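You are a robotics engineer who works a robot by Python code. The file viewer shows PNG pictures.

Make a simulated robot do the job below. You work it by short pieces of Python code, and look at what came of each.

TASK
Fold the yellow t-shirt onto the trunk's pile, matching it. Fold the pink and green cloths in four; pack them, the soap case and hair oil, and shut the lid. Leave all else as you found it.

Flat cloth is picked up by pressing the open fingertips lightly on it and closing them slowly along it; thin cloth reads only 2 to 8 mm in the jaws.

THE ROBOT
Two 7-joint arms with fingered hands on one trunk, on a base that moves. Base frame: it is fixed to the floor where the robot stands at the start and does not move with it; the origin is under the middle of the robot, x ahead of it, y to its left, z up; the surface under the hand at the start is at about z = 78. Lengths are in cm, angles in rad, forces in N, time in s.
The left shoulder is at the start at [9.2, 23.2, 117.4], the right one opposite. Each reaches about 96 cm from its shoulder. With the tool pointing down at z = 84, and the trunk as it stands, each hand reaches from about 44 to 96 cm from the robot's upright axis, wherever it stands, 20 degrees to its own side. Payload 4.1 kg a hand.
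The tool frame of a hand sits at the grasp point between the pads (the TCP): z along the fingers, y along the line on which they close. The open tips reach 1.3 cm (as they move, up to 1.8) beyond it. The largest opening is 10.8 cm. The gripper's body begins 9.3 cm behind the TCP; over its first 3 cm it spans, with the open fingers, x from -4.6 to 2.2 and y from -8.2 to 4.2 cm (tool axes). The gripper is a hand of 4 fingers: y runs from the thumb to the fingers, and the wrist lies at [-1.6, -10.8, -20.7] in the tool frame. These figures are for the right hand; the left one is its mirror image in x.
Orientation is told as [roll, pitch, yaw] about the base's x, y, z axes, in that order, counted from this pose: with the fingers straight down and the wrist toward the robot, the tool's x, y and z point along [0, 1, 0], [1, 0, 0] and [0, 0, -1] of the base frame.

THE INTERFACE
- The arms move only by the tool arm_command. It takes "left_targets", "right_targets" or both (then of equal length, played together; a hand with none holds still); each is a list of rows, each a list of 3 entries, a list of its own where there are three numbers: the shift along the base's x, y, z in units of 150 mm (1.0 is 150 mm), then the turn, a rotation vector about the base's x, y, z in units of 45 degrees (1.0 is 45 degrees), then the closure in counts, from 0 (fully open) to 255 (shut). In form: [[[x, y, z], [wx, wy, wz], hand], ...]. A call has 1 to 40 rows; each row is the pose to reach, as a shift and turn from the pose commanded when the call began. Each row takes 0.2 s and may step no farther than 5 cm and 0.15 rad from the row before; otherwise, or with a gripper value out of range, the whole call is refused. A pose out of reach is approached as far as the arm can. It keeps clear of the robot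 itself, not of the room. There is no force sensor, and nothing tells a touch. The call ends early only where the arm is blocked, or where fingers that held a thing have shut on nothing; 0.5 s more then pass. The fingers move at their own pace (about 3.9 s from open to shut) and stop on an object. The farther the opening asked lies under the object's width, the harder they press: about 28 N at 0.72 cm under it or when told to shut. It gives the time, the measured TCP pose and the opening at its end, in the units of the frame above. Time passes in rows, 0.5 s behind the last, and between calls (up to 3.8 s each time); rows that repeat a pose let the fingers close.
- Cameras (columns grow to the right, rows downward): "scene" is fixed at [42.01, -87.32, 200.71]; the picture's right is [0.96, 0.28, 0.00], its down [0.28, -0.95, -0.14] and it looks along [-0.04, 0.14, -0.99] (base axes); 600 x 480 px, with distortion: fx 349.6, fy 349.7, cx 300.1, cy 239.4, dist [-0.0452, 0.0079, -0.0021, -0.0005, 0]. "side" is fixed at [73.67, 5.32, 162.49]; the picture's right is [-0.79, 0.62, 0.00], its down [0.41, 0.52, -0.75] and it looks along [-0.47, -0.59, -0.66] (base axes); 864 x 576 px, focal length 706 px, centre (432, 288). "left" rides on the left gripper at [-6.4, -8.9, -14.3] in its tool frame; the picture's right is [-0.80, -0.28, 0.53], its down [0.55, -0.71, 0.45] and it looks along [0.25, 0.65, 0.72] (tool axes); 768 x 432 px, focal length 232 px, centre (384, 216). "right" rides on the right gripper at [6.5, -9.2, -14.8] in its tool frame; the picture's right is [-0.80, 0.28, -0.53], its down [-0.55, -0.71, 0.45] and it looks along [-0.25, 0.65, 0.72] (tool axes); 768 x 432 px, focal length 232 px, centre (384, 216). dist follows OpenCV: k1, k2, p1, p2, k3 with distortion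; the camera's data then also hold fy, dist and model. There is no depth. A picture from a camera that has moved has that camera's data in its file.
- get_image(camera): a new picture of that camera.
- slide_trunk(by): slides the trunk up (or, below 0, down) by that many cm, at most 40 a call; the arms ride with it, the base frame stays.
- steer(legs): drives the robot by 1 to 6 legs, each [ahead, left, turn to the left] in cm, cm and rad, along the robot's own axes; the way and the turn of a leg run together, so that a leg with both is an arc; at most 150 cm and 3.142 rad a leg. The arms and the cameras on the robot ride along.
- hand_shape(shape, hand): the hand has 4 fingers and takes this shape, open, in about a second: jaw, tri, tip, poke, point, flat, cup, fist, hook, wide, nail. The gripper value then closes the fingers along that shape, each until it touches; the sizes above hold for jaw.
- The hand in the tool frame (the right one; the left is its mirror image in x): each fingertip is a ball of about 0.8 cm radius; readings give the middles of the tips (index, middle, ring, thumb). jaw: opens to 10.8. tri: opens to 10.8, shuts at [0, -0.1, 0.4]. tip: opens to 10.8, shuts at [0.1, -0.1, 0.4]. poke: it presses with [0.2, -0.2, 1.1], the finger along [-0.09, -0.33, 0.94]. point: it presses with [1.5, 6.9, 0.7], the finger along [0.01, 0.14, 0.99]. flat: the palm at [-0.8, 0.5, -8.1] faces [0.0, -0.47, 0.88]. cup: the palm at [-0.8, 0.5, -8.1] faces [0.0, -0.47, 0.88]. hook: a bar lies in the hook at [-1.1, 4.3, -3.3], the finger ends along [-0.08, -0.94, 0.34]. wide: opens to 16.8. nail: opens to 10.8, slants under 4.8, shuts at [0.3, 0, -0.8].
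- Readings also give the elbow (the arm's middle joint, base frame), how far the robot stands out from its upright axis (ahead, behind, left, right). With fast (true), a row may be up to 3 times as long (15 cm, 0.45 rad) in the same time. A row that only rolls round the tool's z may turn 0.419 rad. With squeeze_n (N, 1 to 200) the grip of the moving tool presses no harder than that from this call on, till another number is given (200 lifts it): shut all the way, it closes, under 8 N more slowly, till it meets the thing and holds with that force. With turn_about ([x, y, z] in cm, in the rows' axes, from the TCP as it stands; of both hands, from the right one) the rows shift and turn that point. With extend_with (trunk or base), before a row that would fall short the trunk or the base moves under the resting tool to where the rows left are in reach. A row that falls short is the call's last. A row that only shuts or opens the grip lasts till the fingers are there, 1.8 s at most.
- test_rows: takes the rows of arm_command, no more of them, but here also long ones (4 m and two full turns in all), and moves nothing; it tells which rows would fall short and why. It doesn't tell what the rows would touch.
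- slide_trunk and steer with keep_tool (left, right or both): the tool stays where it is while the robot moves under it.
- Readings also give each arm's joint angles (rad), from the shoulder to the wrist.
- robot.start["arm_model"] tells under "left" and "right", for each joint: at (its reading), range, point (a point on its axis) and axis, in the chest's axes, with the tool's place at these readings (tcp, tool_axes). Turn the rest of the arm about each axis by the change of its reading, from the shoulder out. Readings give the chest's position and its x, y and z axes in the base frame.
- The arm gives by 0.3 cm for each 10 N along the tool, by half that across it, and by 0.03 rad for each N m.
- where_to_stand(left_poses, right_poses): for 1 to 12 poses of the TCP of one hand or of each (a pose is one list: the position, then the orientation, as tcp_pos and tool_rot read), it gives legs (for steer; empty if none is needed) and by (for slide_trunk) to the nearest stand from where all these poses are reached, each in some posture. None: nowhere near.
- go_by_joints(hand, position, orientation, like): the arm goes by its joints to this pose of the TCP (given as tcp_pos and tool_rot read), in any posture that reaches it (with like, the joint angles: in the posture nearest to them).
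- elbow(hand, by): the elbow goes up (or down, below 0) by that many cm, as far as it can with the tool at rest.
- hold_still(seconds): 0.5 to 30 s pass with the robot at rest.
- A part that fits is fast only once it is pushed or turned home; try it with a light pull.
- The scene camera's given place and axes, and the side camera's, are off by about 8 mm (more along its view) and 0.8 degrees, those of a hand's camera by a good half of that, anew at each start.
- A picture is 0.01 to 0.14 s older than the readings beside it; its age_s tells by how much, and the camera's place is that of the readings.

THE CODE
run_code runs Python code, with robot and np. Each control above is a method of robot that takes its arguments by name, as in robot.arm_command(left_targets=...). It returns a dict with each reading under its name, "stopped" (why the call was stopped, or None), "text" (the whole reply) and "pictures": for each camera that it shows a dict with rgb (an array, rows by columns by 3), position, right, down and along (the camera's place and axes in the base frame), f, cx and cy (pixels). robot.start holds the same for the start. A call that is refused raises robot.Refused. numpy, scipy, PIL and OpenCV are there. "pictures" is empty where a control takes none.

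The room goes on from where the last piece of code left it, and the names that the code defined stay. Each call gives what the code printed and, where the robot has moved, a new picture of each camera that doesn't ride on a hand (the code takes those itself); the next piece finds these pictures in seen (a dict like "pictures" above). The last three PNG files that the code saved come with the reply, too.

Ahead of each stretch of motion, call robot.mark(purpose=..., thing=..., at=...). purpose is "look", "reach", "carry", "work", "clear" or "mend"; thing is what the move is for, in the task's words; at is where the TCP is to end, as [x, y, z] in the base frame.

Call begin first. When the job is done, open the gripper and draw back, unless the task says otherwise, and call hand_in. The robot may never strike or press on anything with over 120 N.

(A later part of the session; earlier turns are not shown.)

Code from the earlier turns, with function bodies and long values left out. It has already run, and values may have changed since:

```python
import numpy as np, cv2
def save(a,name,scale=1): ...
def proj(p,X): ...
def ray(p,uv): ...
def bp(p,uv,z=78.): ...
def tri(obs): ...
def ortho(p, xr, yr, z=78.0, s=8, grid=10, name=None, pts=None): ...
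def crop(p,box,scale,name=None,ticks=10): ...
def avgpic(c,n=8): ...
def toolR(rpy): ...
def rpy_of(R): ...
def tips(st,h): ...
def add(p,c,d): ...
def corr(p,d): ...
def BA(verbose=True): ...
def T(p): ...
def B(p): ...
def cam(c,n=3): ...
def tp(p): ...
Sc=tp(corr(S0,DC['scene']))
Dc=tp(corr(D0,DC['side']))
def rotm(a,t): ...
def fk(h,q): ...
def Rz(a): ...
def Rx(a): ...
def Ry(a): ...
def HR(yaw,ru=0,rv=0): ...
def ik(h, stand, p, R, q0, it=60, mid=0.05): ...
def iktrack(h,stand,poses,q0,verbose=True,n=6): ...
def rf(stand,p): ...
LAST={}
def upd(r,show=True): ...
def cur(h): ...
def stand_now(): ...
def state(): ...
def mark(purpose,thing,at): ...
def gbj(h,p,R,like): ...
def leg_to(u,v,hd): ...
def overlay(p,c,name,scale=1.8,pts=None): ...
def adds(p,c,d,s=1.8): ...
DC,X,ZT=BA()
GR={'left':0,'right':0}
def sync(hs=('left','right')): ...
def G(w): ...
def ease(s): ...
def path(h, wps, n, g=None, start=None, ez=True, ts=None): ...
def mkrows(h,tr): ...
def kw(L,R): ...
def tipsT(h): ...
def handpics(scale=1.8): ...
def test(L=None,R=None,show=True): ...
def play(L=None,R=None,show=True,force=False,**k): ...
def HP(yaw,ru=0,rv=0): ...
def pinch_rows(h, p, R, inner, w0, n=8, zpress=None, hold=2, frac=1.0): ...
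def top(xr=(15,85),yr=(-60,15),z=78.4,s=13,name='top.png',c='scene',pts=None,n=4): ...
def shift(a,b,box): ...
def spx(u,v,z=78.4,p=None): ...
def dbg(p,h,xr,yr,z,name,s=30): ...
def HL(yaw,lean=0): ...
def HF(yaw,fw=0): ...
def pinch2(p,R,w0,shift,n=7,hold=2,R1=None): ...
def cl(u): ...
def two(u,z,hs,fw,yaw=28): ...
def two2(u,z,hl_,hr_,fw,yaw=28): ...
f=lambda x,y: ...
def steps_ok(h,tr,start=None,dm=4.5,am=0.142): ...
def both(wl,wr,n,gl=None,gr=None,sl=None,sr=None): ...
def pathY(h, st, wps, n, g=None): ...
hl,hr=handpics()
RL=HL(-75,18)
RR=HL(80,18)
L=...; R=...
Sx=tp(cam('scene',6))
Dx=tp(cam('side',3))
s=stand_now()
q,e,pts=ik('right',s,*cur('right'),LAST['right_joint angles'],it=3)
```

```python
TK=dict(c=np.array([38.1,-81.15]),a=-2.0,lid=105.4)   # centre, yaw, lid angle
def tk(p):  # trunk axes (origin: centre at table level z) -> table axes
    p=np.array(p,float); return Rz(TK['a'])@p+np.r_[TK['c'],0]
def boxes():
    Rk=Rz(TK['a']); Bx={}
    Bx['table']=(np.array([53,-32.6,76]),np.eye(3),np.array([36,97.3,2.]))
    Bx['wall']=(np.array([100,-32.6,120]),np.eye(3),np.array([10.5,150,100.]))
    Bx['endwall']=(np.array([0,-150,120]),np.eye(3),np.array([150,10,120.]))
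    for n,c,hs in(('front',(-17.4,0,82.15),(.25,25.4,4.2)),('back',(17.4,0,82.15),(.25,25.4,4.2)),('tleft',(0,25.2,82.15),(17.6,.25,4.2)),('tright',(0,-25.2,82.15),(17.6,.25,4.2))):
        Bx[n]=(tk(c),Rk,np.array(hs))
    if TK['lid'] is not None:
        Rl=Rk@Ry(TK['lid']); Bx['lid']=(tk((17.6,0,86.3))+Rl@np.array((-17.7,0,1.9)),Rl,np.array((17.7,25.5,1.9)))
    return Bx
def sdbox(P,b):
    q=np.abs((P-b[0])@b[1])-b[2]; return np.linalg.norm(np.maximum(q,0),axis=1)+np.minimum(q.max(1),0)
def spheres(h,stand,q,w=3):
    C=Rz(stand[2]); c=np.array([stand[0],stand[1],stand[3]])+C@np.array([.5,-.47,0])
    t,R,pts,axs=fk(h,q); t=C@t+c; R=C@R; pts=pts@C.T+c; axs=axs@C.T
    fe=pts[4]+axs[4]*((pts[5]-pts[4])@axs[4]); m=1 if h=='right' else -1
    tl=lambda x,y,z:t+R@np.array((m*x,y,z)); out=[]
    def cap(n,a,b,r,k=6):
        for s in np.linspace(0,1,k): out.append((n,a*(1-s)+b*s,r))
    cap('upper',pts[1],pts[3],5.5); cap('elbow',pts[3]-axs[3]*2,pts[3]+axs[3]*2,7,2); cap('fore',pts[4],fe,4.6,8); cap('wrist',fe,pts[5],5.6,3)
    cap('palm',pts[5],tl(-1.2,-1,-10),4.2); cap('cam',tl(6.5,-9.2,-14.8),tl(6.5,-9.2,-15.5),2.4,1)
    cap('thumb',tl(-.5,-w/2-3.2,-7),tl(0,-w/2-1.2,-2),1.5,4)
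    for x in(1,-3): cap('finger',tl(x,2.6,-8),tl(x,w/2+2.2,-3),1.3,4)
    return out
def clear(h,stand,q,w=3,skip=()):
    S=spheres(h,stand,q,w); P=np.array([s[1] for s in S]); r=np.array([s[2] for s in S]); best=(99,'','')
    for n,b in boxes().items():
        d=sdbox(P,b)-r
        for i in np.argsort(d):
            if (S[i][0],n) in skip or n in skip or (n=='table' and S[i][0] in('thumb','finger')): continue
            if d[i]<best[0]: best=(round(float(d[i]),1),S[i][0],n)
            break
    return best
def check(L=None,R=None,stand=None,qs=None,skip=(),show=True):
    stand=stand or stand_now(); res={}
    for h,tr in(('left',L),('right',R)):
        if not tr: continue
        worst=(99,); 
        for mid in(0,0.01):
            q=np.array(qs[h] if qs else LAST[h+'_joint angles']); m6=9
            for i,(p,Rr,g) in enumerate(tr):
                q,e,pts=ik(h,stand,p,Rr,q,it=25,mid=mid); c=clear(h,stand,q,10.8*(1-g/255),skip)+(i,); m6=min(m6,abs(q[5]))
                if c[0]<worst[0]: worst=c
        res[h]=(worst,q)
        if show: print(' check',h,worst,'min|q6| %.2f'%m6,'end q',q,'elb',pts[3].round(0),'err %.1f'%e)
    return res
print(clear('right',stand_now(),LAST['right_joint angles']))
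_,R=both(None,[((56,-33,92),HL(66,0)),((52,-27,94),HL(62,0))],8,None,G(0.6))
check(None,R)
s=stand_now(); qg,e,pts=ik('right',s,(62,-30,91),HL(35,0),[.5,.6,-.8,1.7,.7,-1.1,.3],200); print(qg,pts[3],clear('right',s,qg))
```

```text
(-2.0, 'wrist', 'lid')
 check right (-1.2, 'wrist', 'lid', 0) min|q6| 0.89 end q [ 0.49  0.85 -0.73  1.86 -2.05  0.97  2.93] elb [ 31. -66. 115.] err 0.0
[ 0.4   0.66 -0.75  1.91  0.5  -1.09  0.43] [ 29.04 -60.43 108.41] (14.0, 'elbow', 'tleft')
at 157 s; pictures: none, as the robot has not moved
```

```python
L,R=both([((58,-3,92),HL(-65,0))],[((56,-33,92.5),HL(72,0)),((53,-26,95),HL(74,0))],8,G(0.6),G(0.6))
play(L,R)
print(clear('right',stand_now(),LAST['right_joint angles']))
s=stand_now(); qg,e,pts=ik('right',s,(60,-28,92),HL(35,0),qg,200); print(qg)
gbj('right',(60,-28,92),HL(35,0),qg); sync()
S2,_=avgpic('scene',6); print(shift(Sx,S2,(135,290,210,360)),shift(Sx,S2,(225,330,300,435)))
hl,hr=handpics()
```

```text
t 159.5 stopped None stand [  1.34 -17.68   4.31 135.99]
  left [57.95 -3.16 92.05] rpy [ -0.1   0.  -65.2] w 0.53 q [ 0.64  0.76 -0.95  1.89  1.05 -0.96 -0.17] elb [ 29.  30. 114.]
  right [ 52.95 -25.95  95.09] rpy [-0.3  0.  74.2] w 0.67 q [ 0.55  0.84 -0.76  1.79 -1.87  1.    2.65] elb [ 33. -65. 115.]
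   left meas-cmd [-0.05 -0.16  0.05] tips [[-0.88, 1.13, 0.45], [1.01, 1.11, 0.43], [2.76, 1.23, 0.09], [0.01, -1.16, 0.4]]
   right meas-cmd [-0.05  0.05  0.09] tips [[0.92, 1.12, 0.43], [-0.94, 1.1, 0.45], [-2.72, 1.06, -0.03], [0.06, -1.16, 0.32]]
(11.4, 'fore', 'lid')
[ 0.39  0.63 -0.77  1.98  0.45 -1.16  0.48]
t 163.6 stopped None stand [  1.34 -17.68   4.31 136.08]
  left [57.94 -3.16 92.04] rpy [ -0.1   0.  -65.2] w 0.53 q [ 0.64  0.76 -0.95  1.89  1.05 -0.96 -0.17] elb [ 29.  30. 115.]
  right [ 60.06 -27.95  91.98] rpy [ 0.2  0.2 34.8] w 0.69 q [ 0.38  0.64 -0.76  1.99  0.45 -1.17  0.48] elb [ 28. -60. 107.]
[-0.02 -0.02] [-0.04  0.08]
at 164 s; pictures: scene, side, hl.png, hr.png
```

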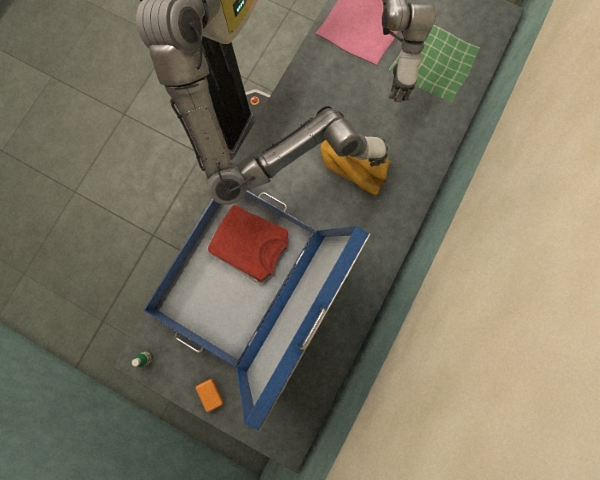

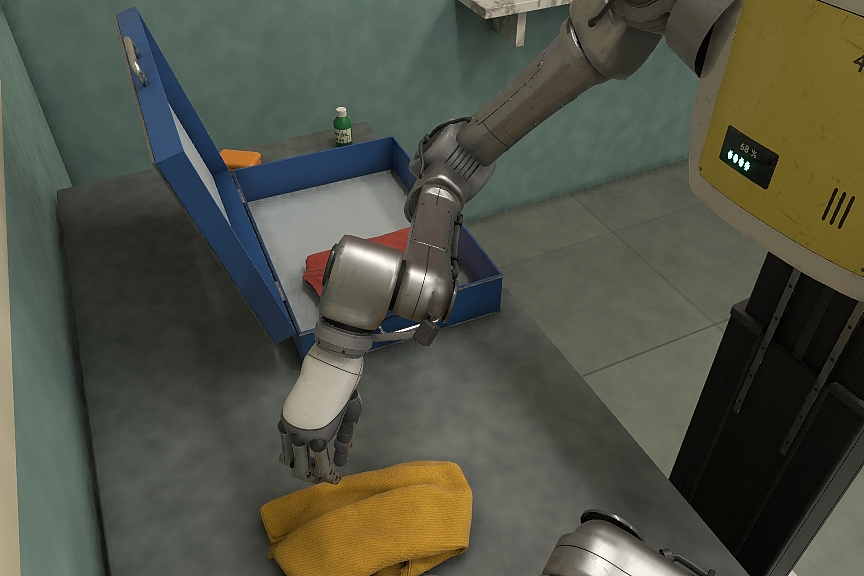

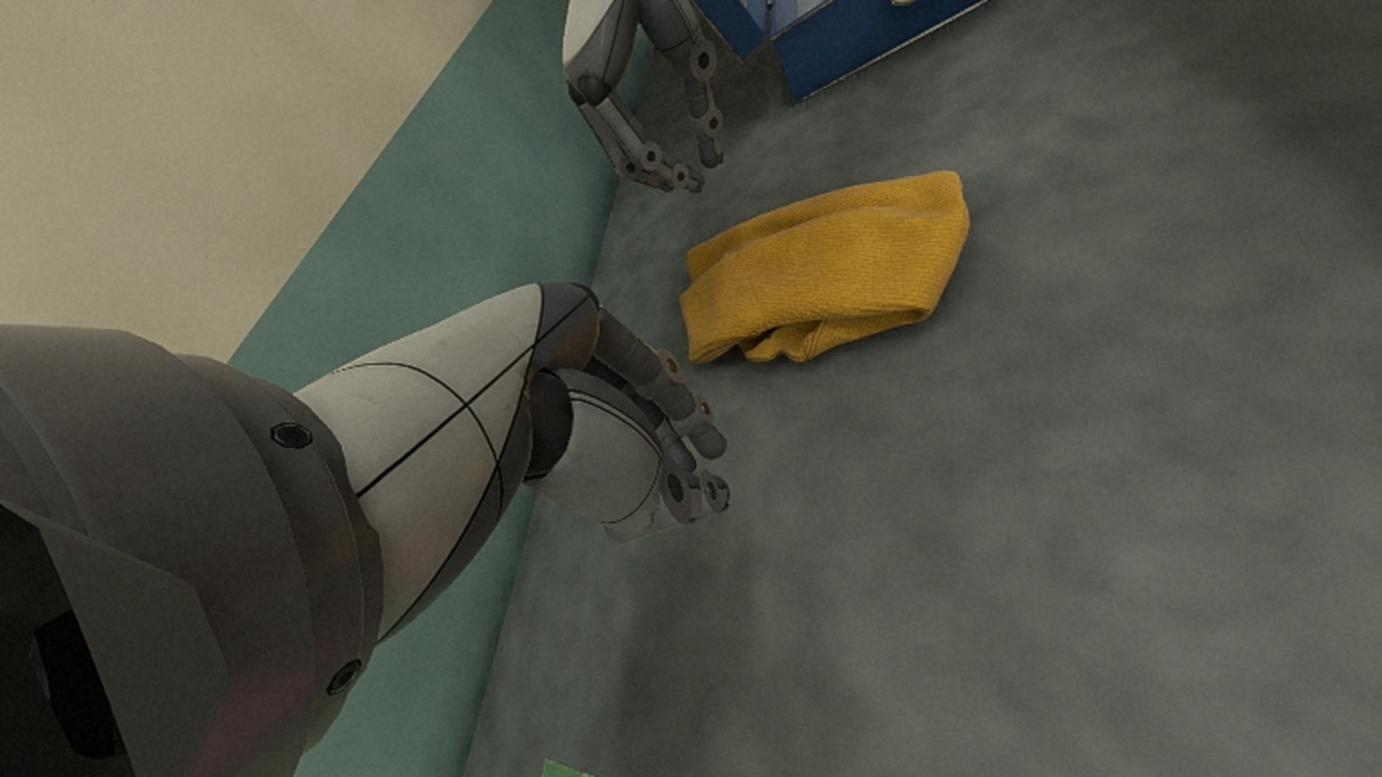

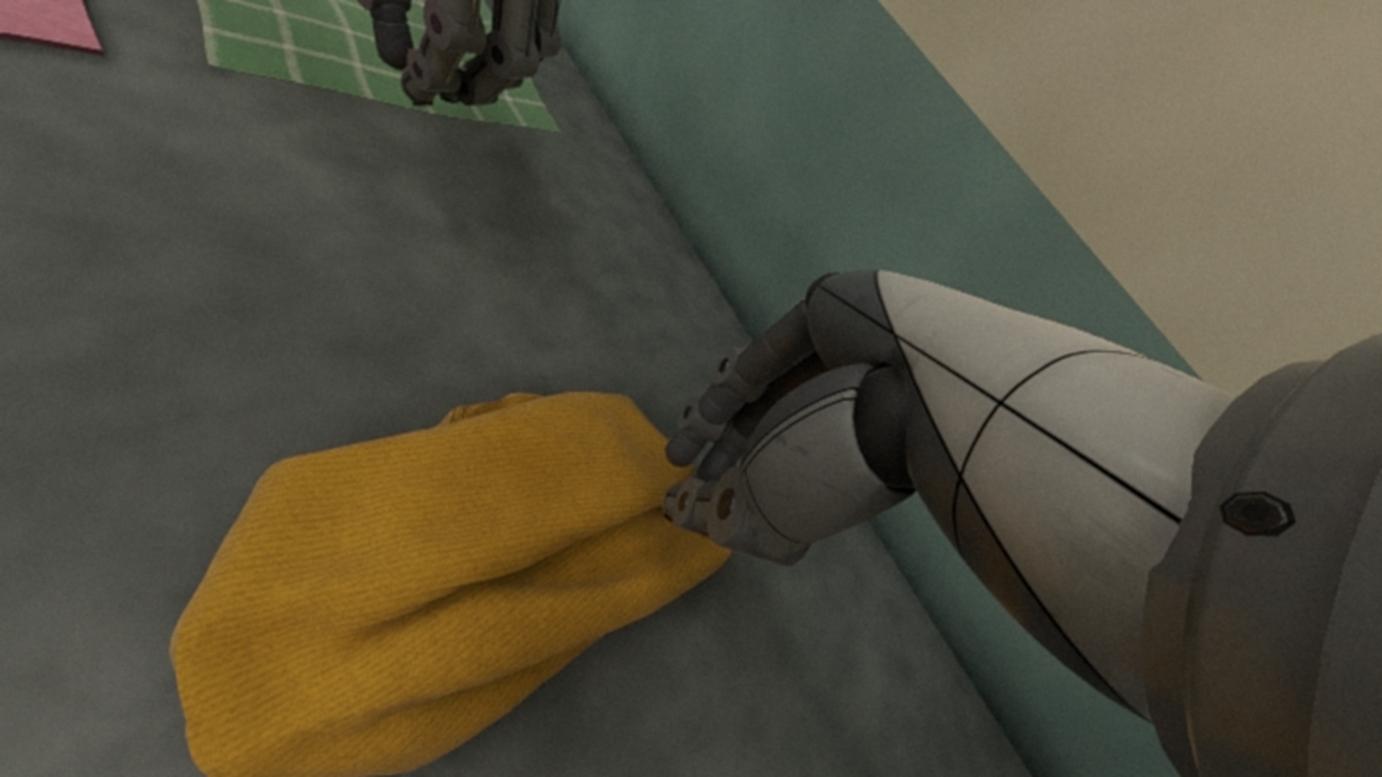

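```python
RL=HL(-68,14); RR=Rx(8)@HL(50,4)
L,R=both([((64,-19,87),HL(-68,10)),((65.3,-24,84.5),RL),((65.3,-24,80.6),RL)],[((65,-31.5,86),RR),((66.3,-31.8,83.5),RR),((66.3,-31.8,80.1),RR)],14,G(0.6),G(0.6))
check(L,R)
mark('mend','yellow t-shirt',(65.3,-17,80.6))
play(L,R)
L=path('left',[((65.3,-17,80.5),RL)],10)
play(L,None)
hl,hr=handpics()
```

```text
check left (7.9, 'palm', 'table', 13) min|q6| 0.57 end q [ 0.74  0.2  -1.05  1.14  1.21 -0.57 -0.59] elb [ 35.  10. 109.] err 0.0
 check right (5.9, 'wrist', 'lid', 11) min|q6| 0.53 end q [ 0.47  0.68 -0.86  1.46  1.11 -0.53 -0.25] elb [ 31. -60. 110.] err 0.0
t 167.5 stopped None stand [  1.34 -17.68   4.31 136.08]
  left [ 65.36 -24.07  80.6 ] rpy [  0.  -13.8 -67.7] w 0.78 q [ 0.73  0.21 -1.04  1.17  1.16 -0.57 -0.54] elb [ 35.  11. 109.]
  right [ 66.25 -31.87  80.18] rpy [  4.9 -10.4  49.3] w 0.5 q [ 0.46  0.69 -0.85  1.49  1.08 -0.53 -0.23] elb [ 31. -61. 110.]
   left meas-cmd [ 0.06 -0.07 -0.  ] tips [[-0.92, 1.07, 0.39], [1.01, 1.11, 0.43], [2.7, 1.11, 0.1], [-0.08, -1.07, 0.27]]
   right meas-cmd [-0.05 -0.07  0.08] tips [[0.92, 1.12, 0.43], [-0.94, 1.1, 0.45], [-2.72, 1.06, -0.03], [-0.01, -1.15, 0.43]]
t 170.1 stopped None stand [  1.34 -17.68   4.31 136.08]
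  left [ 65.38 -17.05  80.47] rpy [  0.  -13.8 -67.7] w 0.55 q [ 0.7   0.34 -1.01  1.26  1.27 -0.59 -0.64] elb [ 34.  16. 109.]
  right [ 66.25 -31.87  80.17] rpy [  4.9 -10.4  49.3] w 0.8 q [ 0.46  0.69 -0.85  1.49  1.08 -0.53 -0.23] elb [ 31. -61. 110.]
   left meas-cmd [ 0.08 -0.05 -0.03] tips [[-0.92, 1.13, 0.35], [1.01, 1.11, 0.43], [2.7, 1.11, 0.1], [0.0, -1.18, 0.31]]
at 170 s; pictures: scene, side, hl.png, hr.png
```

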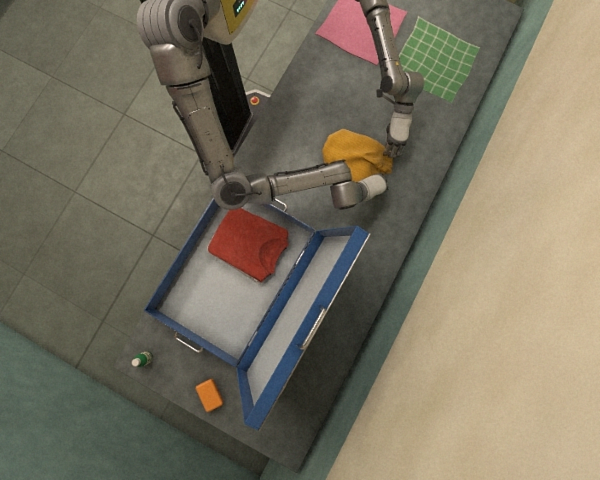

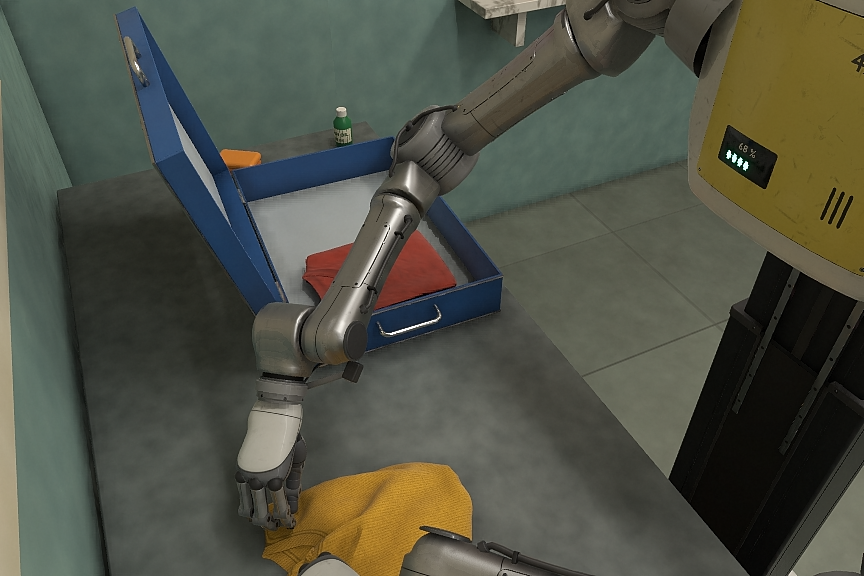

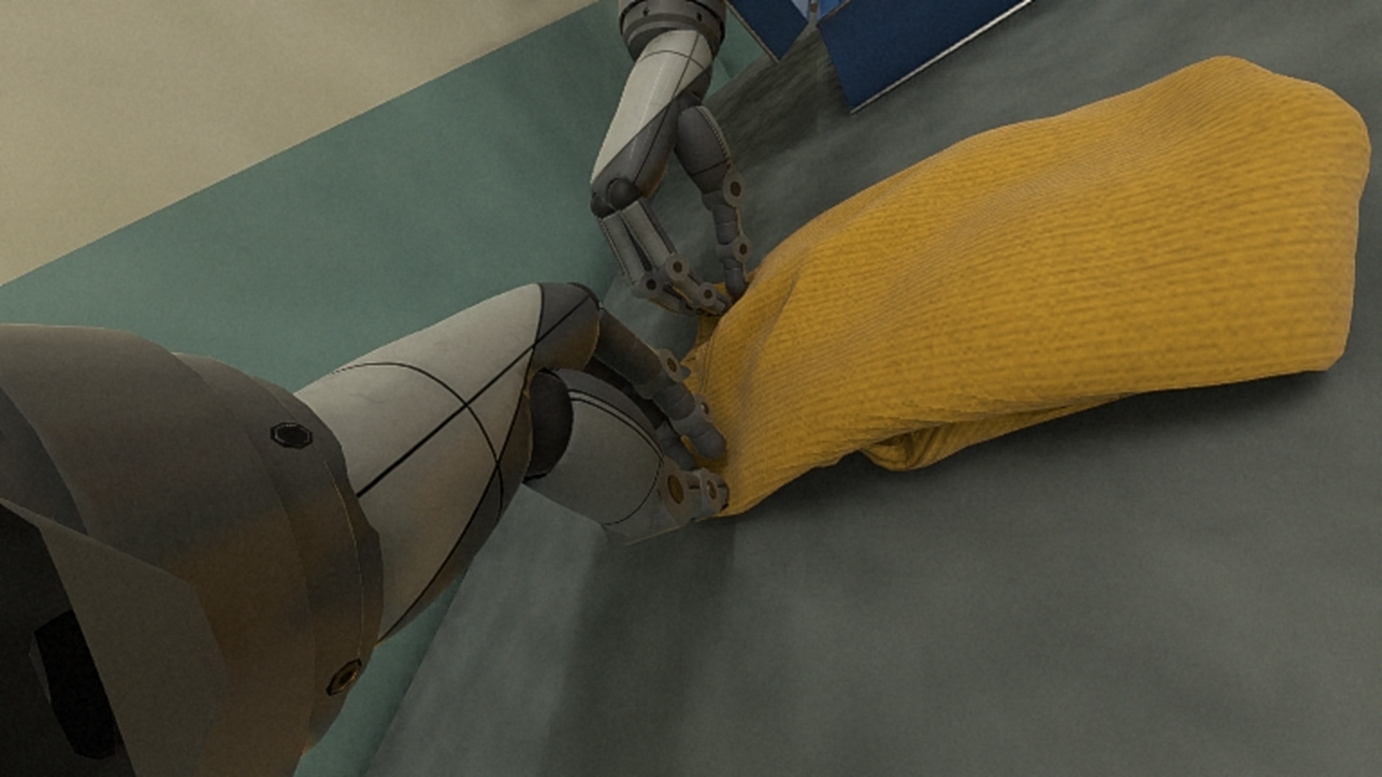

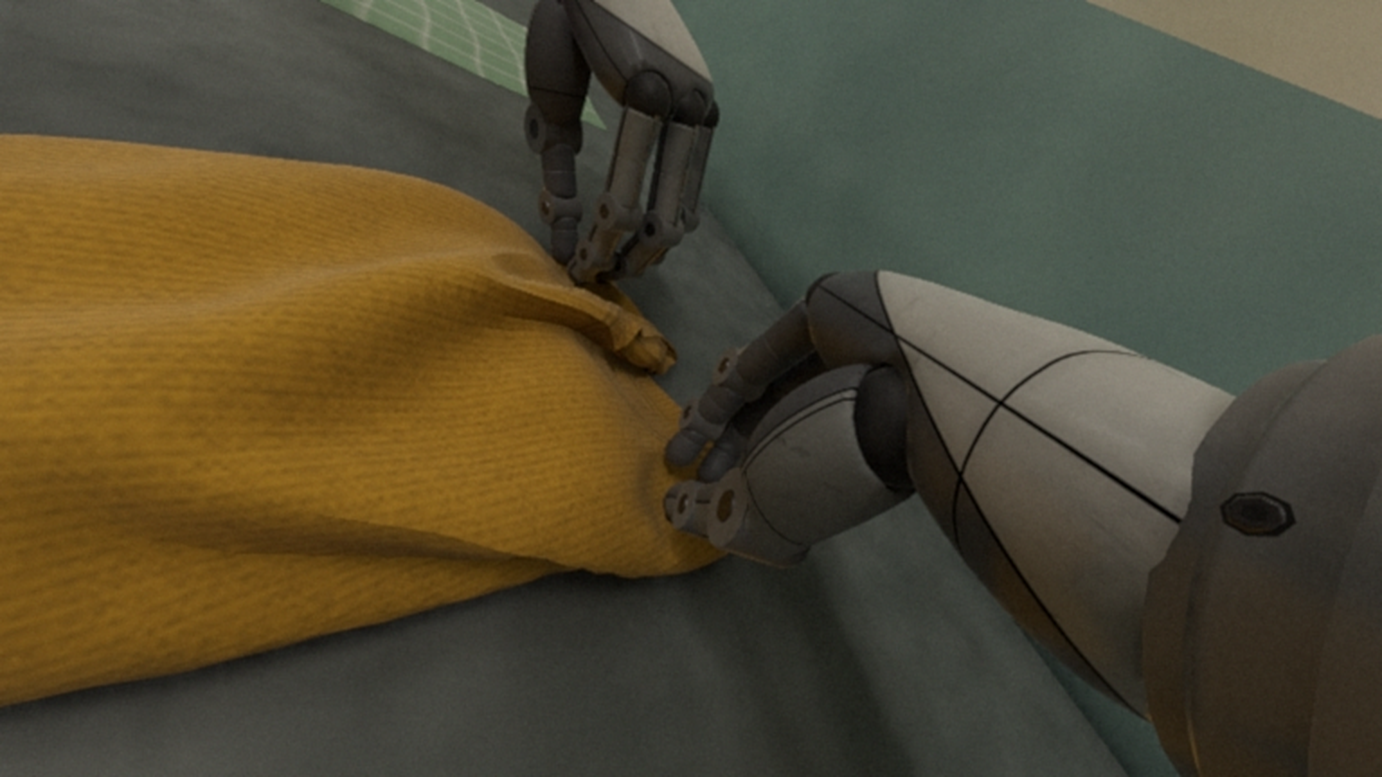

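```python
print(cur('left'),cur('right'),stand_now(),GR)
s=cam('side'); 
crop(s,(200,150,700,500),2.2,'side.png',True) if True else None
hl,hr=handpics()
```

```text
(array([ 65.38, -17.05,  80.47]), array([[ 0.93,  0.37,  0.09],
       [ 0.38, -0.9 , -0.22],
       [ 0.  ,  0.24, -0.97]])) (array([ 66.25, -31.87,  80.17]), array([[-0.77,  0.64,  0.05],
       [ 0.64,  0.75,  0.19],
       [ 0.08,  0.18, -0.98]])) (np.float64(1.340204981007152), np.float64(-17.67694404044103), np.float64(4.305633073037653), 136.08) {'left': 240.83333333333331, 'right': 240.83333333333331}
at 170 s; pictures: side.png, hl.png, hr.png
```

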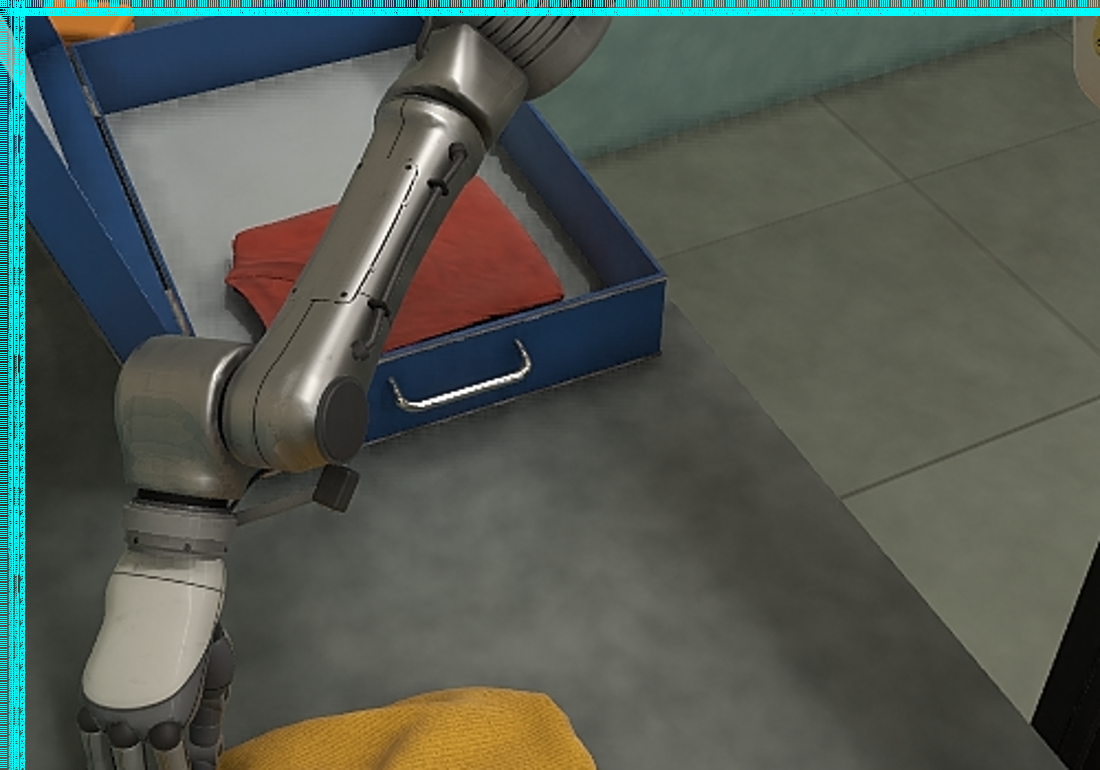

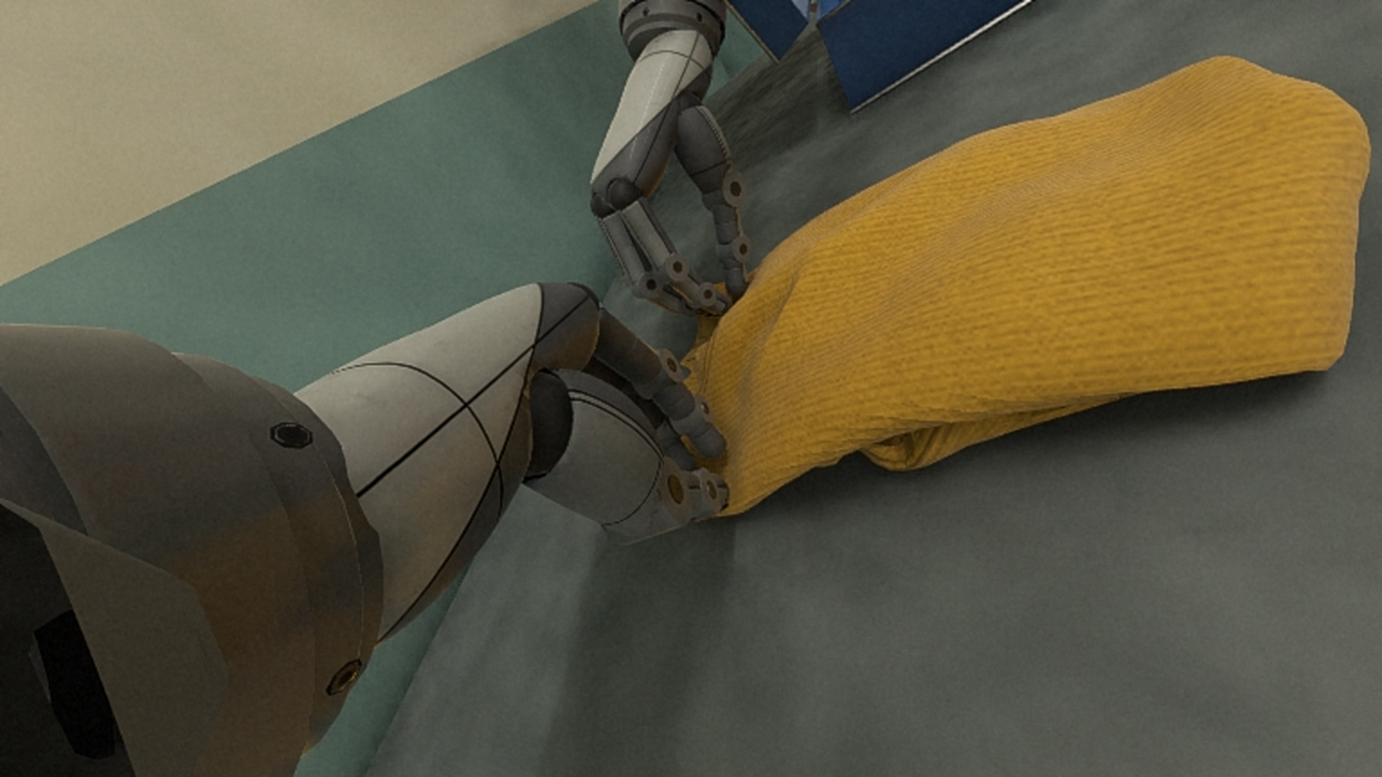

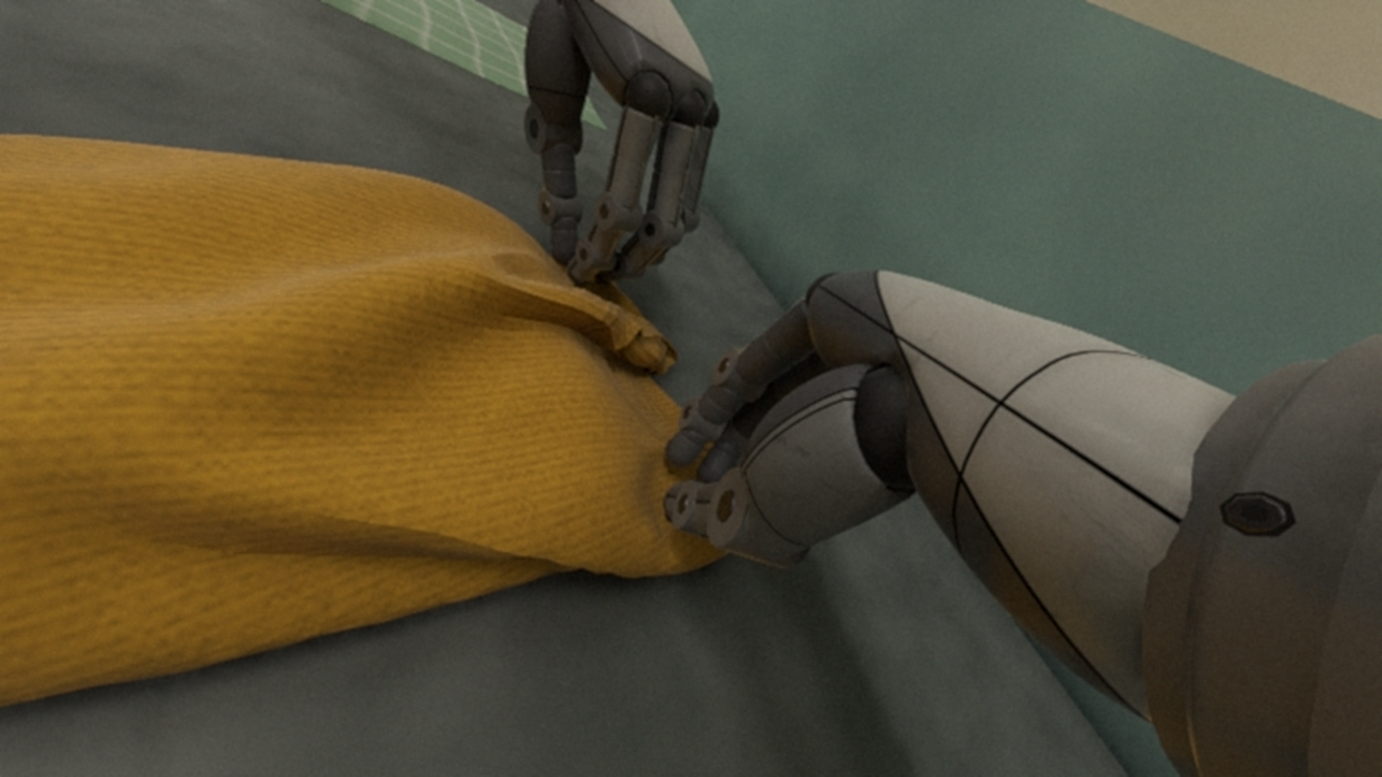

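```python
s=cam('side',6); 
crop(s,(120,380,560,576),3,'side.png',20)
top((30,85),(-45,-5),80,18)
dbg(hl,'left',(38,76),(-42,-8),80.5,'dl.png',26)
```

```text
at 170 s; pictures: side.png, top.png, dl.png
```

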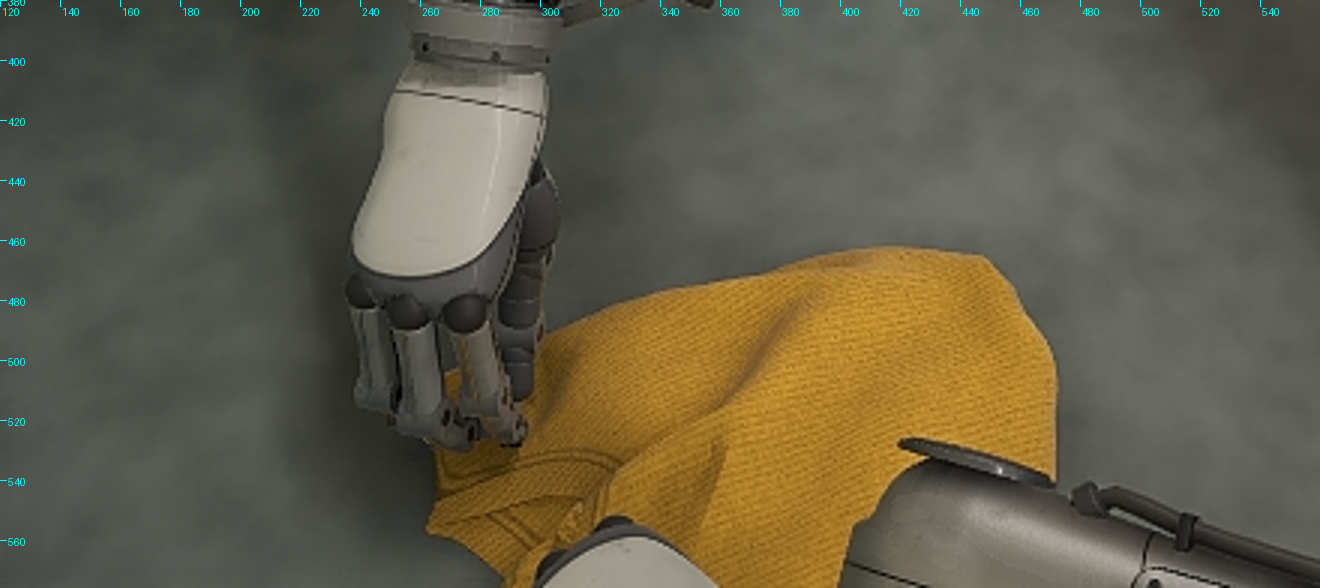

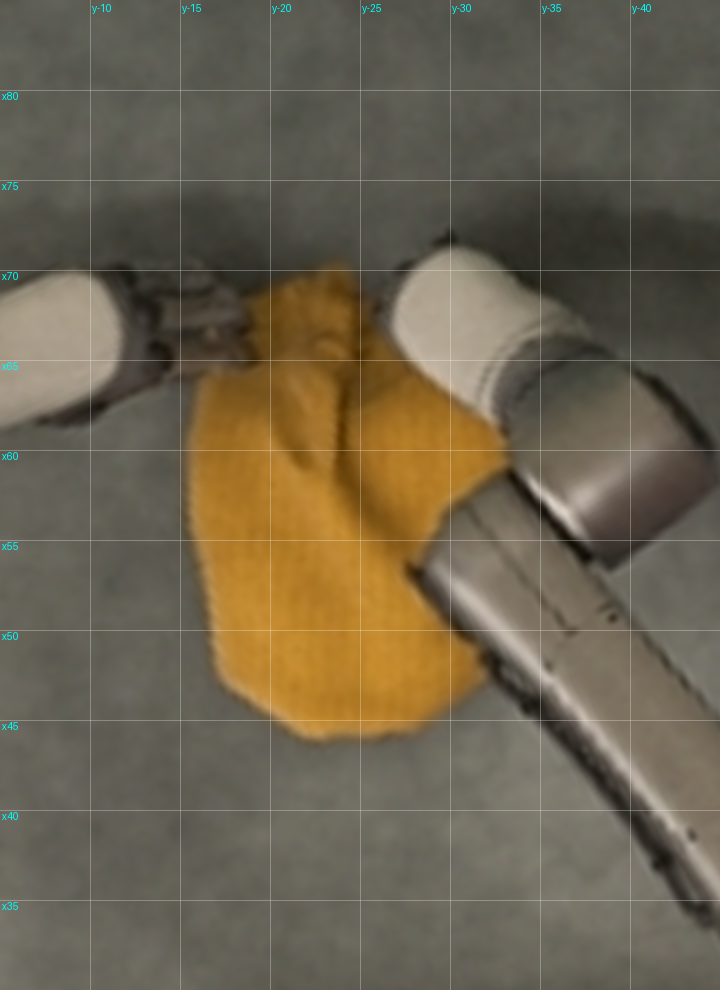

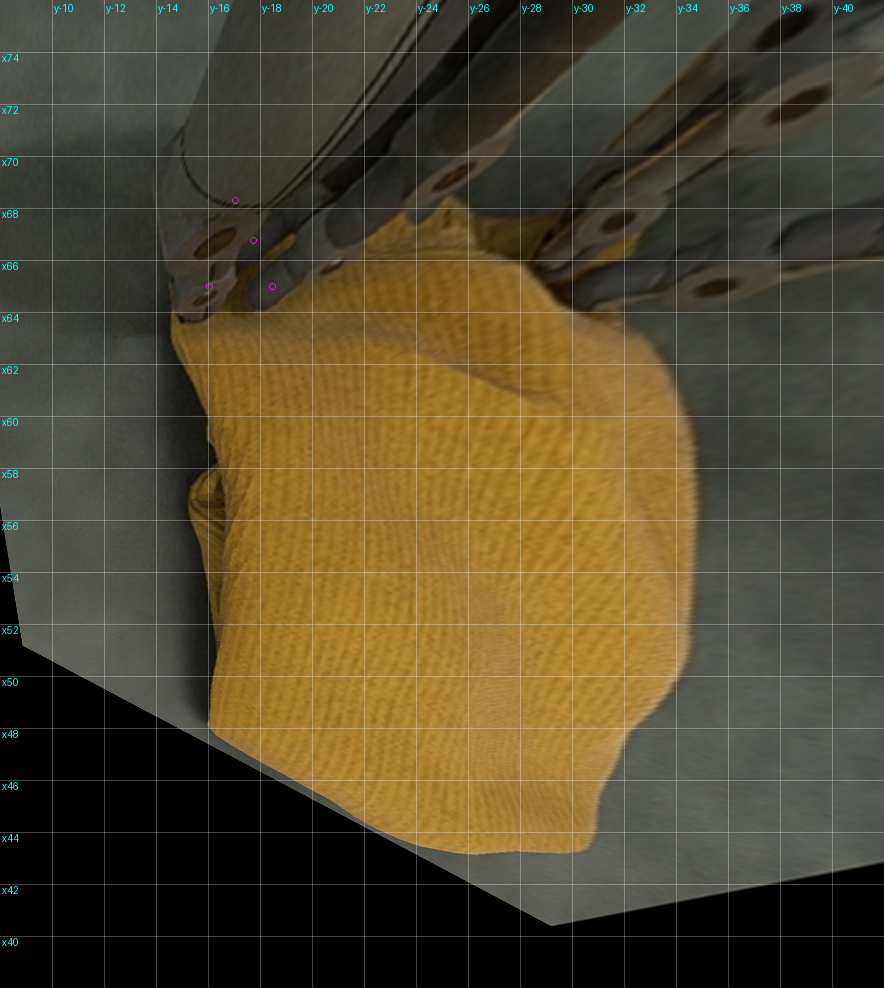

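```python
print(cur('left')[0],cur('right')[0],stand_now())
for k in ('S0','D0','Sc','Dc','S1','D1','Sx','Dx','S2'):
    p=globals()[k]; print(k,p['rgb'].shape,np.round(p['position'],1))
```

```text
[ 65.38 -17.05  80.47] [ 66.25 -31.87  80.17] (np.float64(1.340204981007152), np.float64(-17.67694404044103), np.float64(4.305633073037653), 136.08)
S0 (480, 600, 3) [ 42.  -87.3 200.7]
D0 (576, 864, 3) [ 73.7   5.3 162.5]
Sc (480, 600, 3) [ 60.6 -75.8 200.9]
Dc (576, 864, 3) [ 70.4  21.3 162.7]
S1 (480, 600, 3) [ 42.  -87.3 200.7]
D1 (576, 864, 3) [ 73.7   5.3 162.5]
Sx (480, 600, 3) [ 60.6 -75.8 200.8]
Dx (576, 864, 3) [ 70.3  21.1 162.6]
S2 (480, 600, 3) [ 42.  -87.3 200.7]
at 170 s; pictures: none, as the robot has not moved
```

```python
a=ortho(Dc,(18,58),(-90,-52),81,22,5,'c1.png')
b=ortho(Sc,(15,85),(-50,12),78.4,13,5,'c2.png')
b=ortho(Dc,(15,85),(-50,12),78.4,13,5,'c3.png')
```

```text
at 170 s; pictures: c1.png, c2.png, c3.png
```

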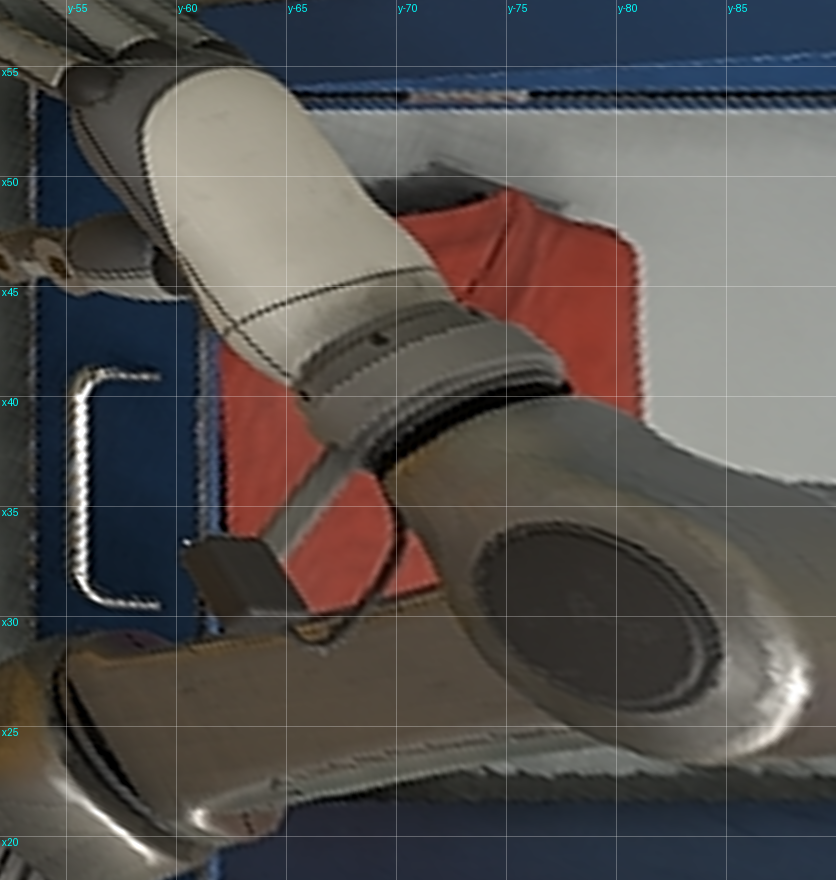

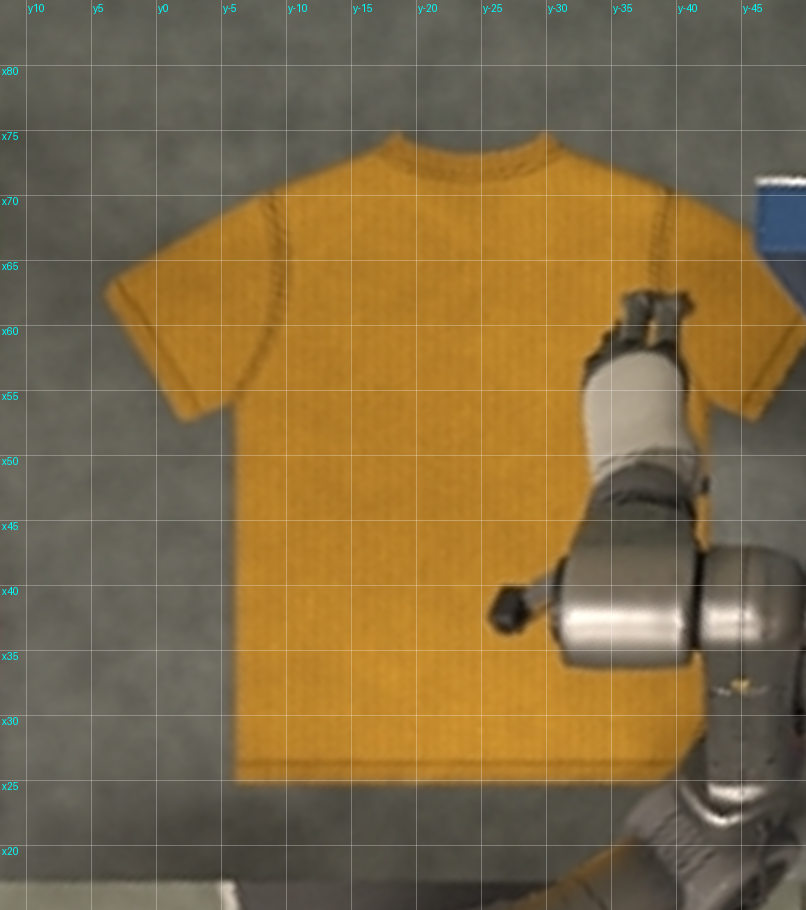

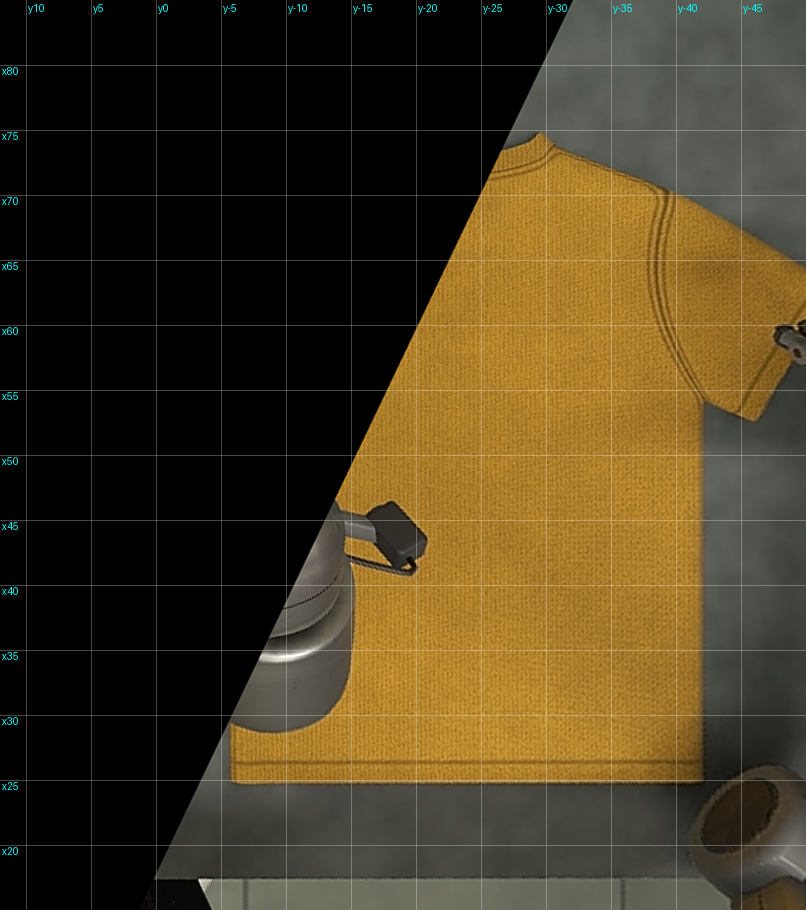

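```python
s=tp(cam('side',8))
crop(s,(240,490,360,576),9,'side.png',10)
for uv in [(262,557),(265,505),(325,537),(297,575)]:
    print(uv,[bp(s,uv,z).round(1) for z in (79,80.5,82)])
hl,hr=handpics()
print(np.round(hr['position'],1))
crop(hr,(250,100,450,340),5,'c1.png',10)
crop(hl,(330,130,530,300),5,'c2.png',10)
print(tipsT('right'),tipsT('left'))
```

```text
(262, 557) [array([ 70.9, -28. ,  79. ]), array([ 70.9, -27.1,  80.5]), array([ 70.9, -26.2,  82. ])]
(265, 505) [array([ 68.6, -35. ,  79. ]), array([ 68.6, -34. ,  80.5]), array([ 68.7, -33. ,  82. ])]
(325, 537) [array([ 62.9, -27.2,  79. ]), array([ 63. , -26.3,  80.5]), array([ 63.1, -25.4,  82. ])]
(297, 575) [array([ 67.6, -23.8,  79. ]), array([ 67.7, -23. ,  80.5]), array([ 67.7, -22.2,  82. ])]
[ 54.6 -37.2  93.4]
[[ 66.29 -30.37  80.03]
 [ 67.7  -31.57  79.85]
 [ 69.01 -32.83  80.16]
 [ 65.4  -32.7   79.69]] [[ 64.97 -18.5   80.4 ]
 [ 66.76 -17.76  80.32]
 [ 68.29 -17.05  80.64]
 [ 64.97 -16.06  79.89]]
at 170 s; pictures: hr.png, c1.png, c2.png
```

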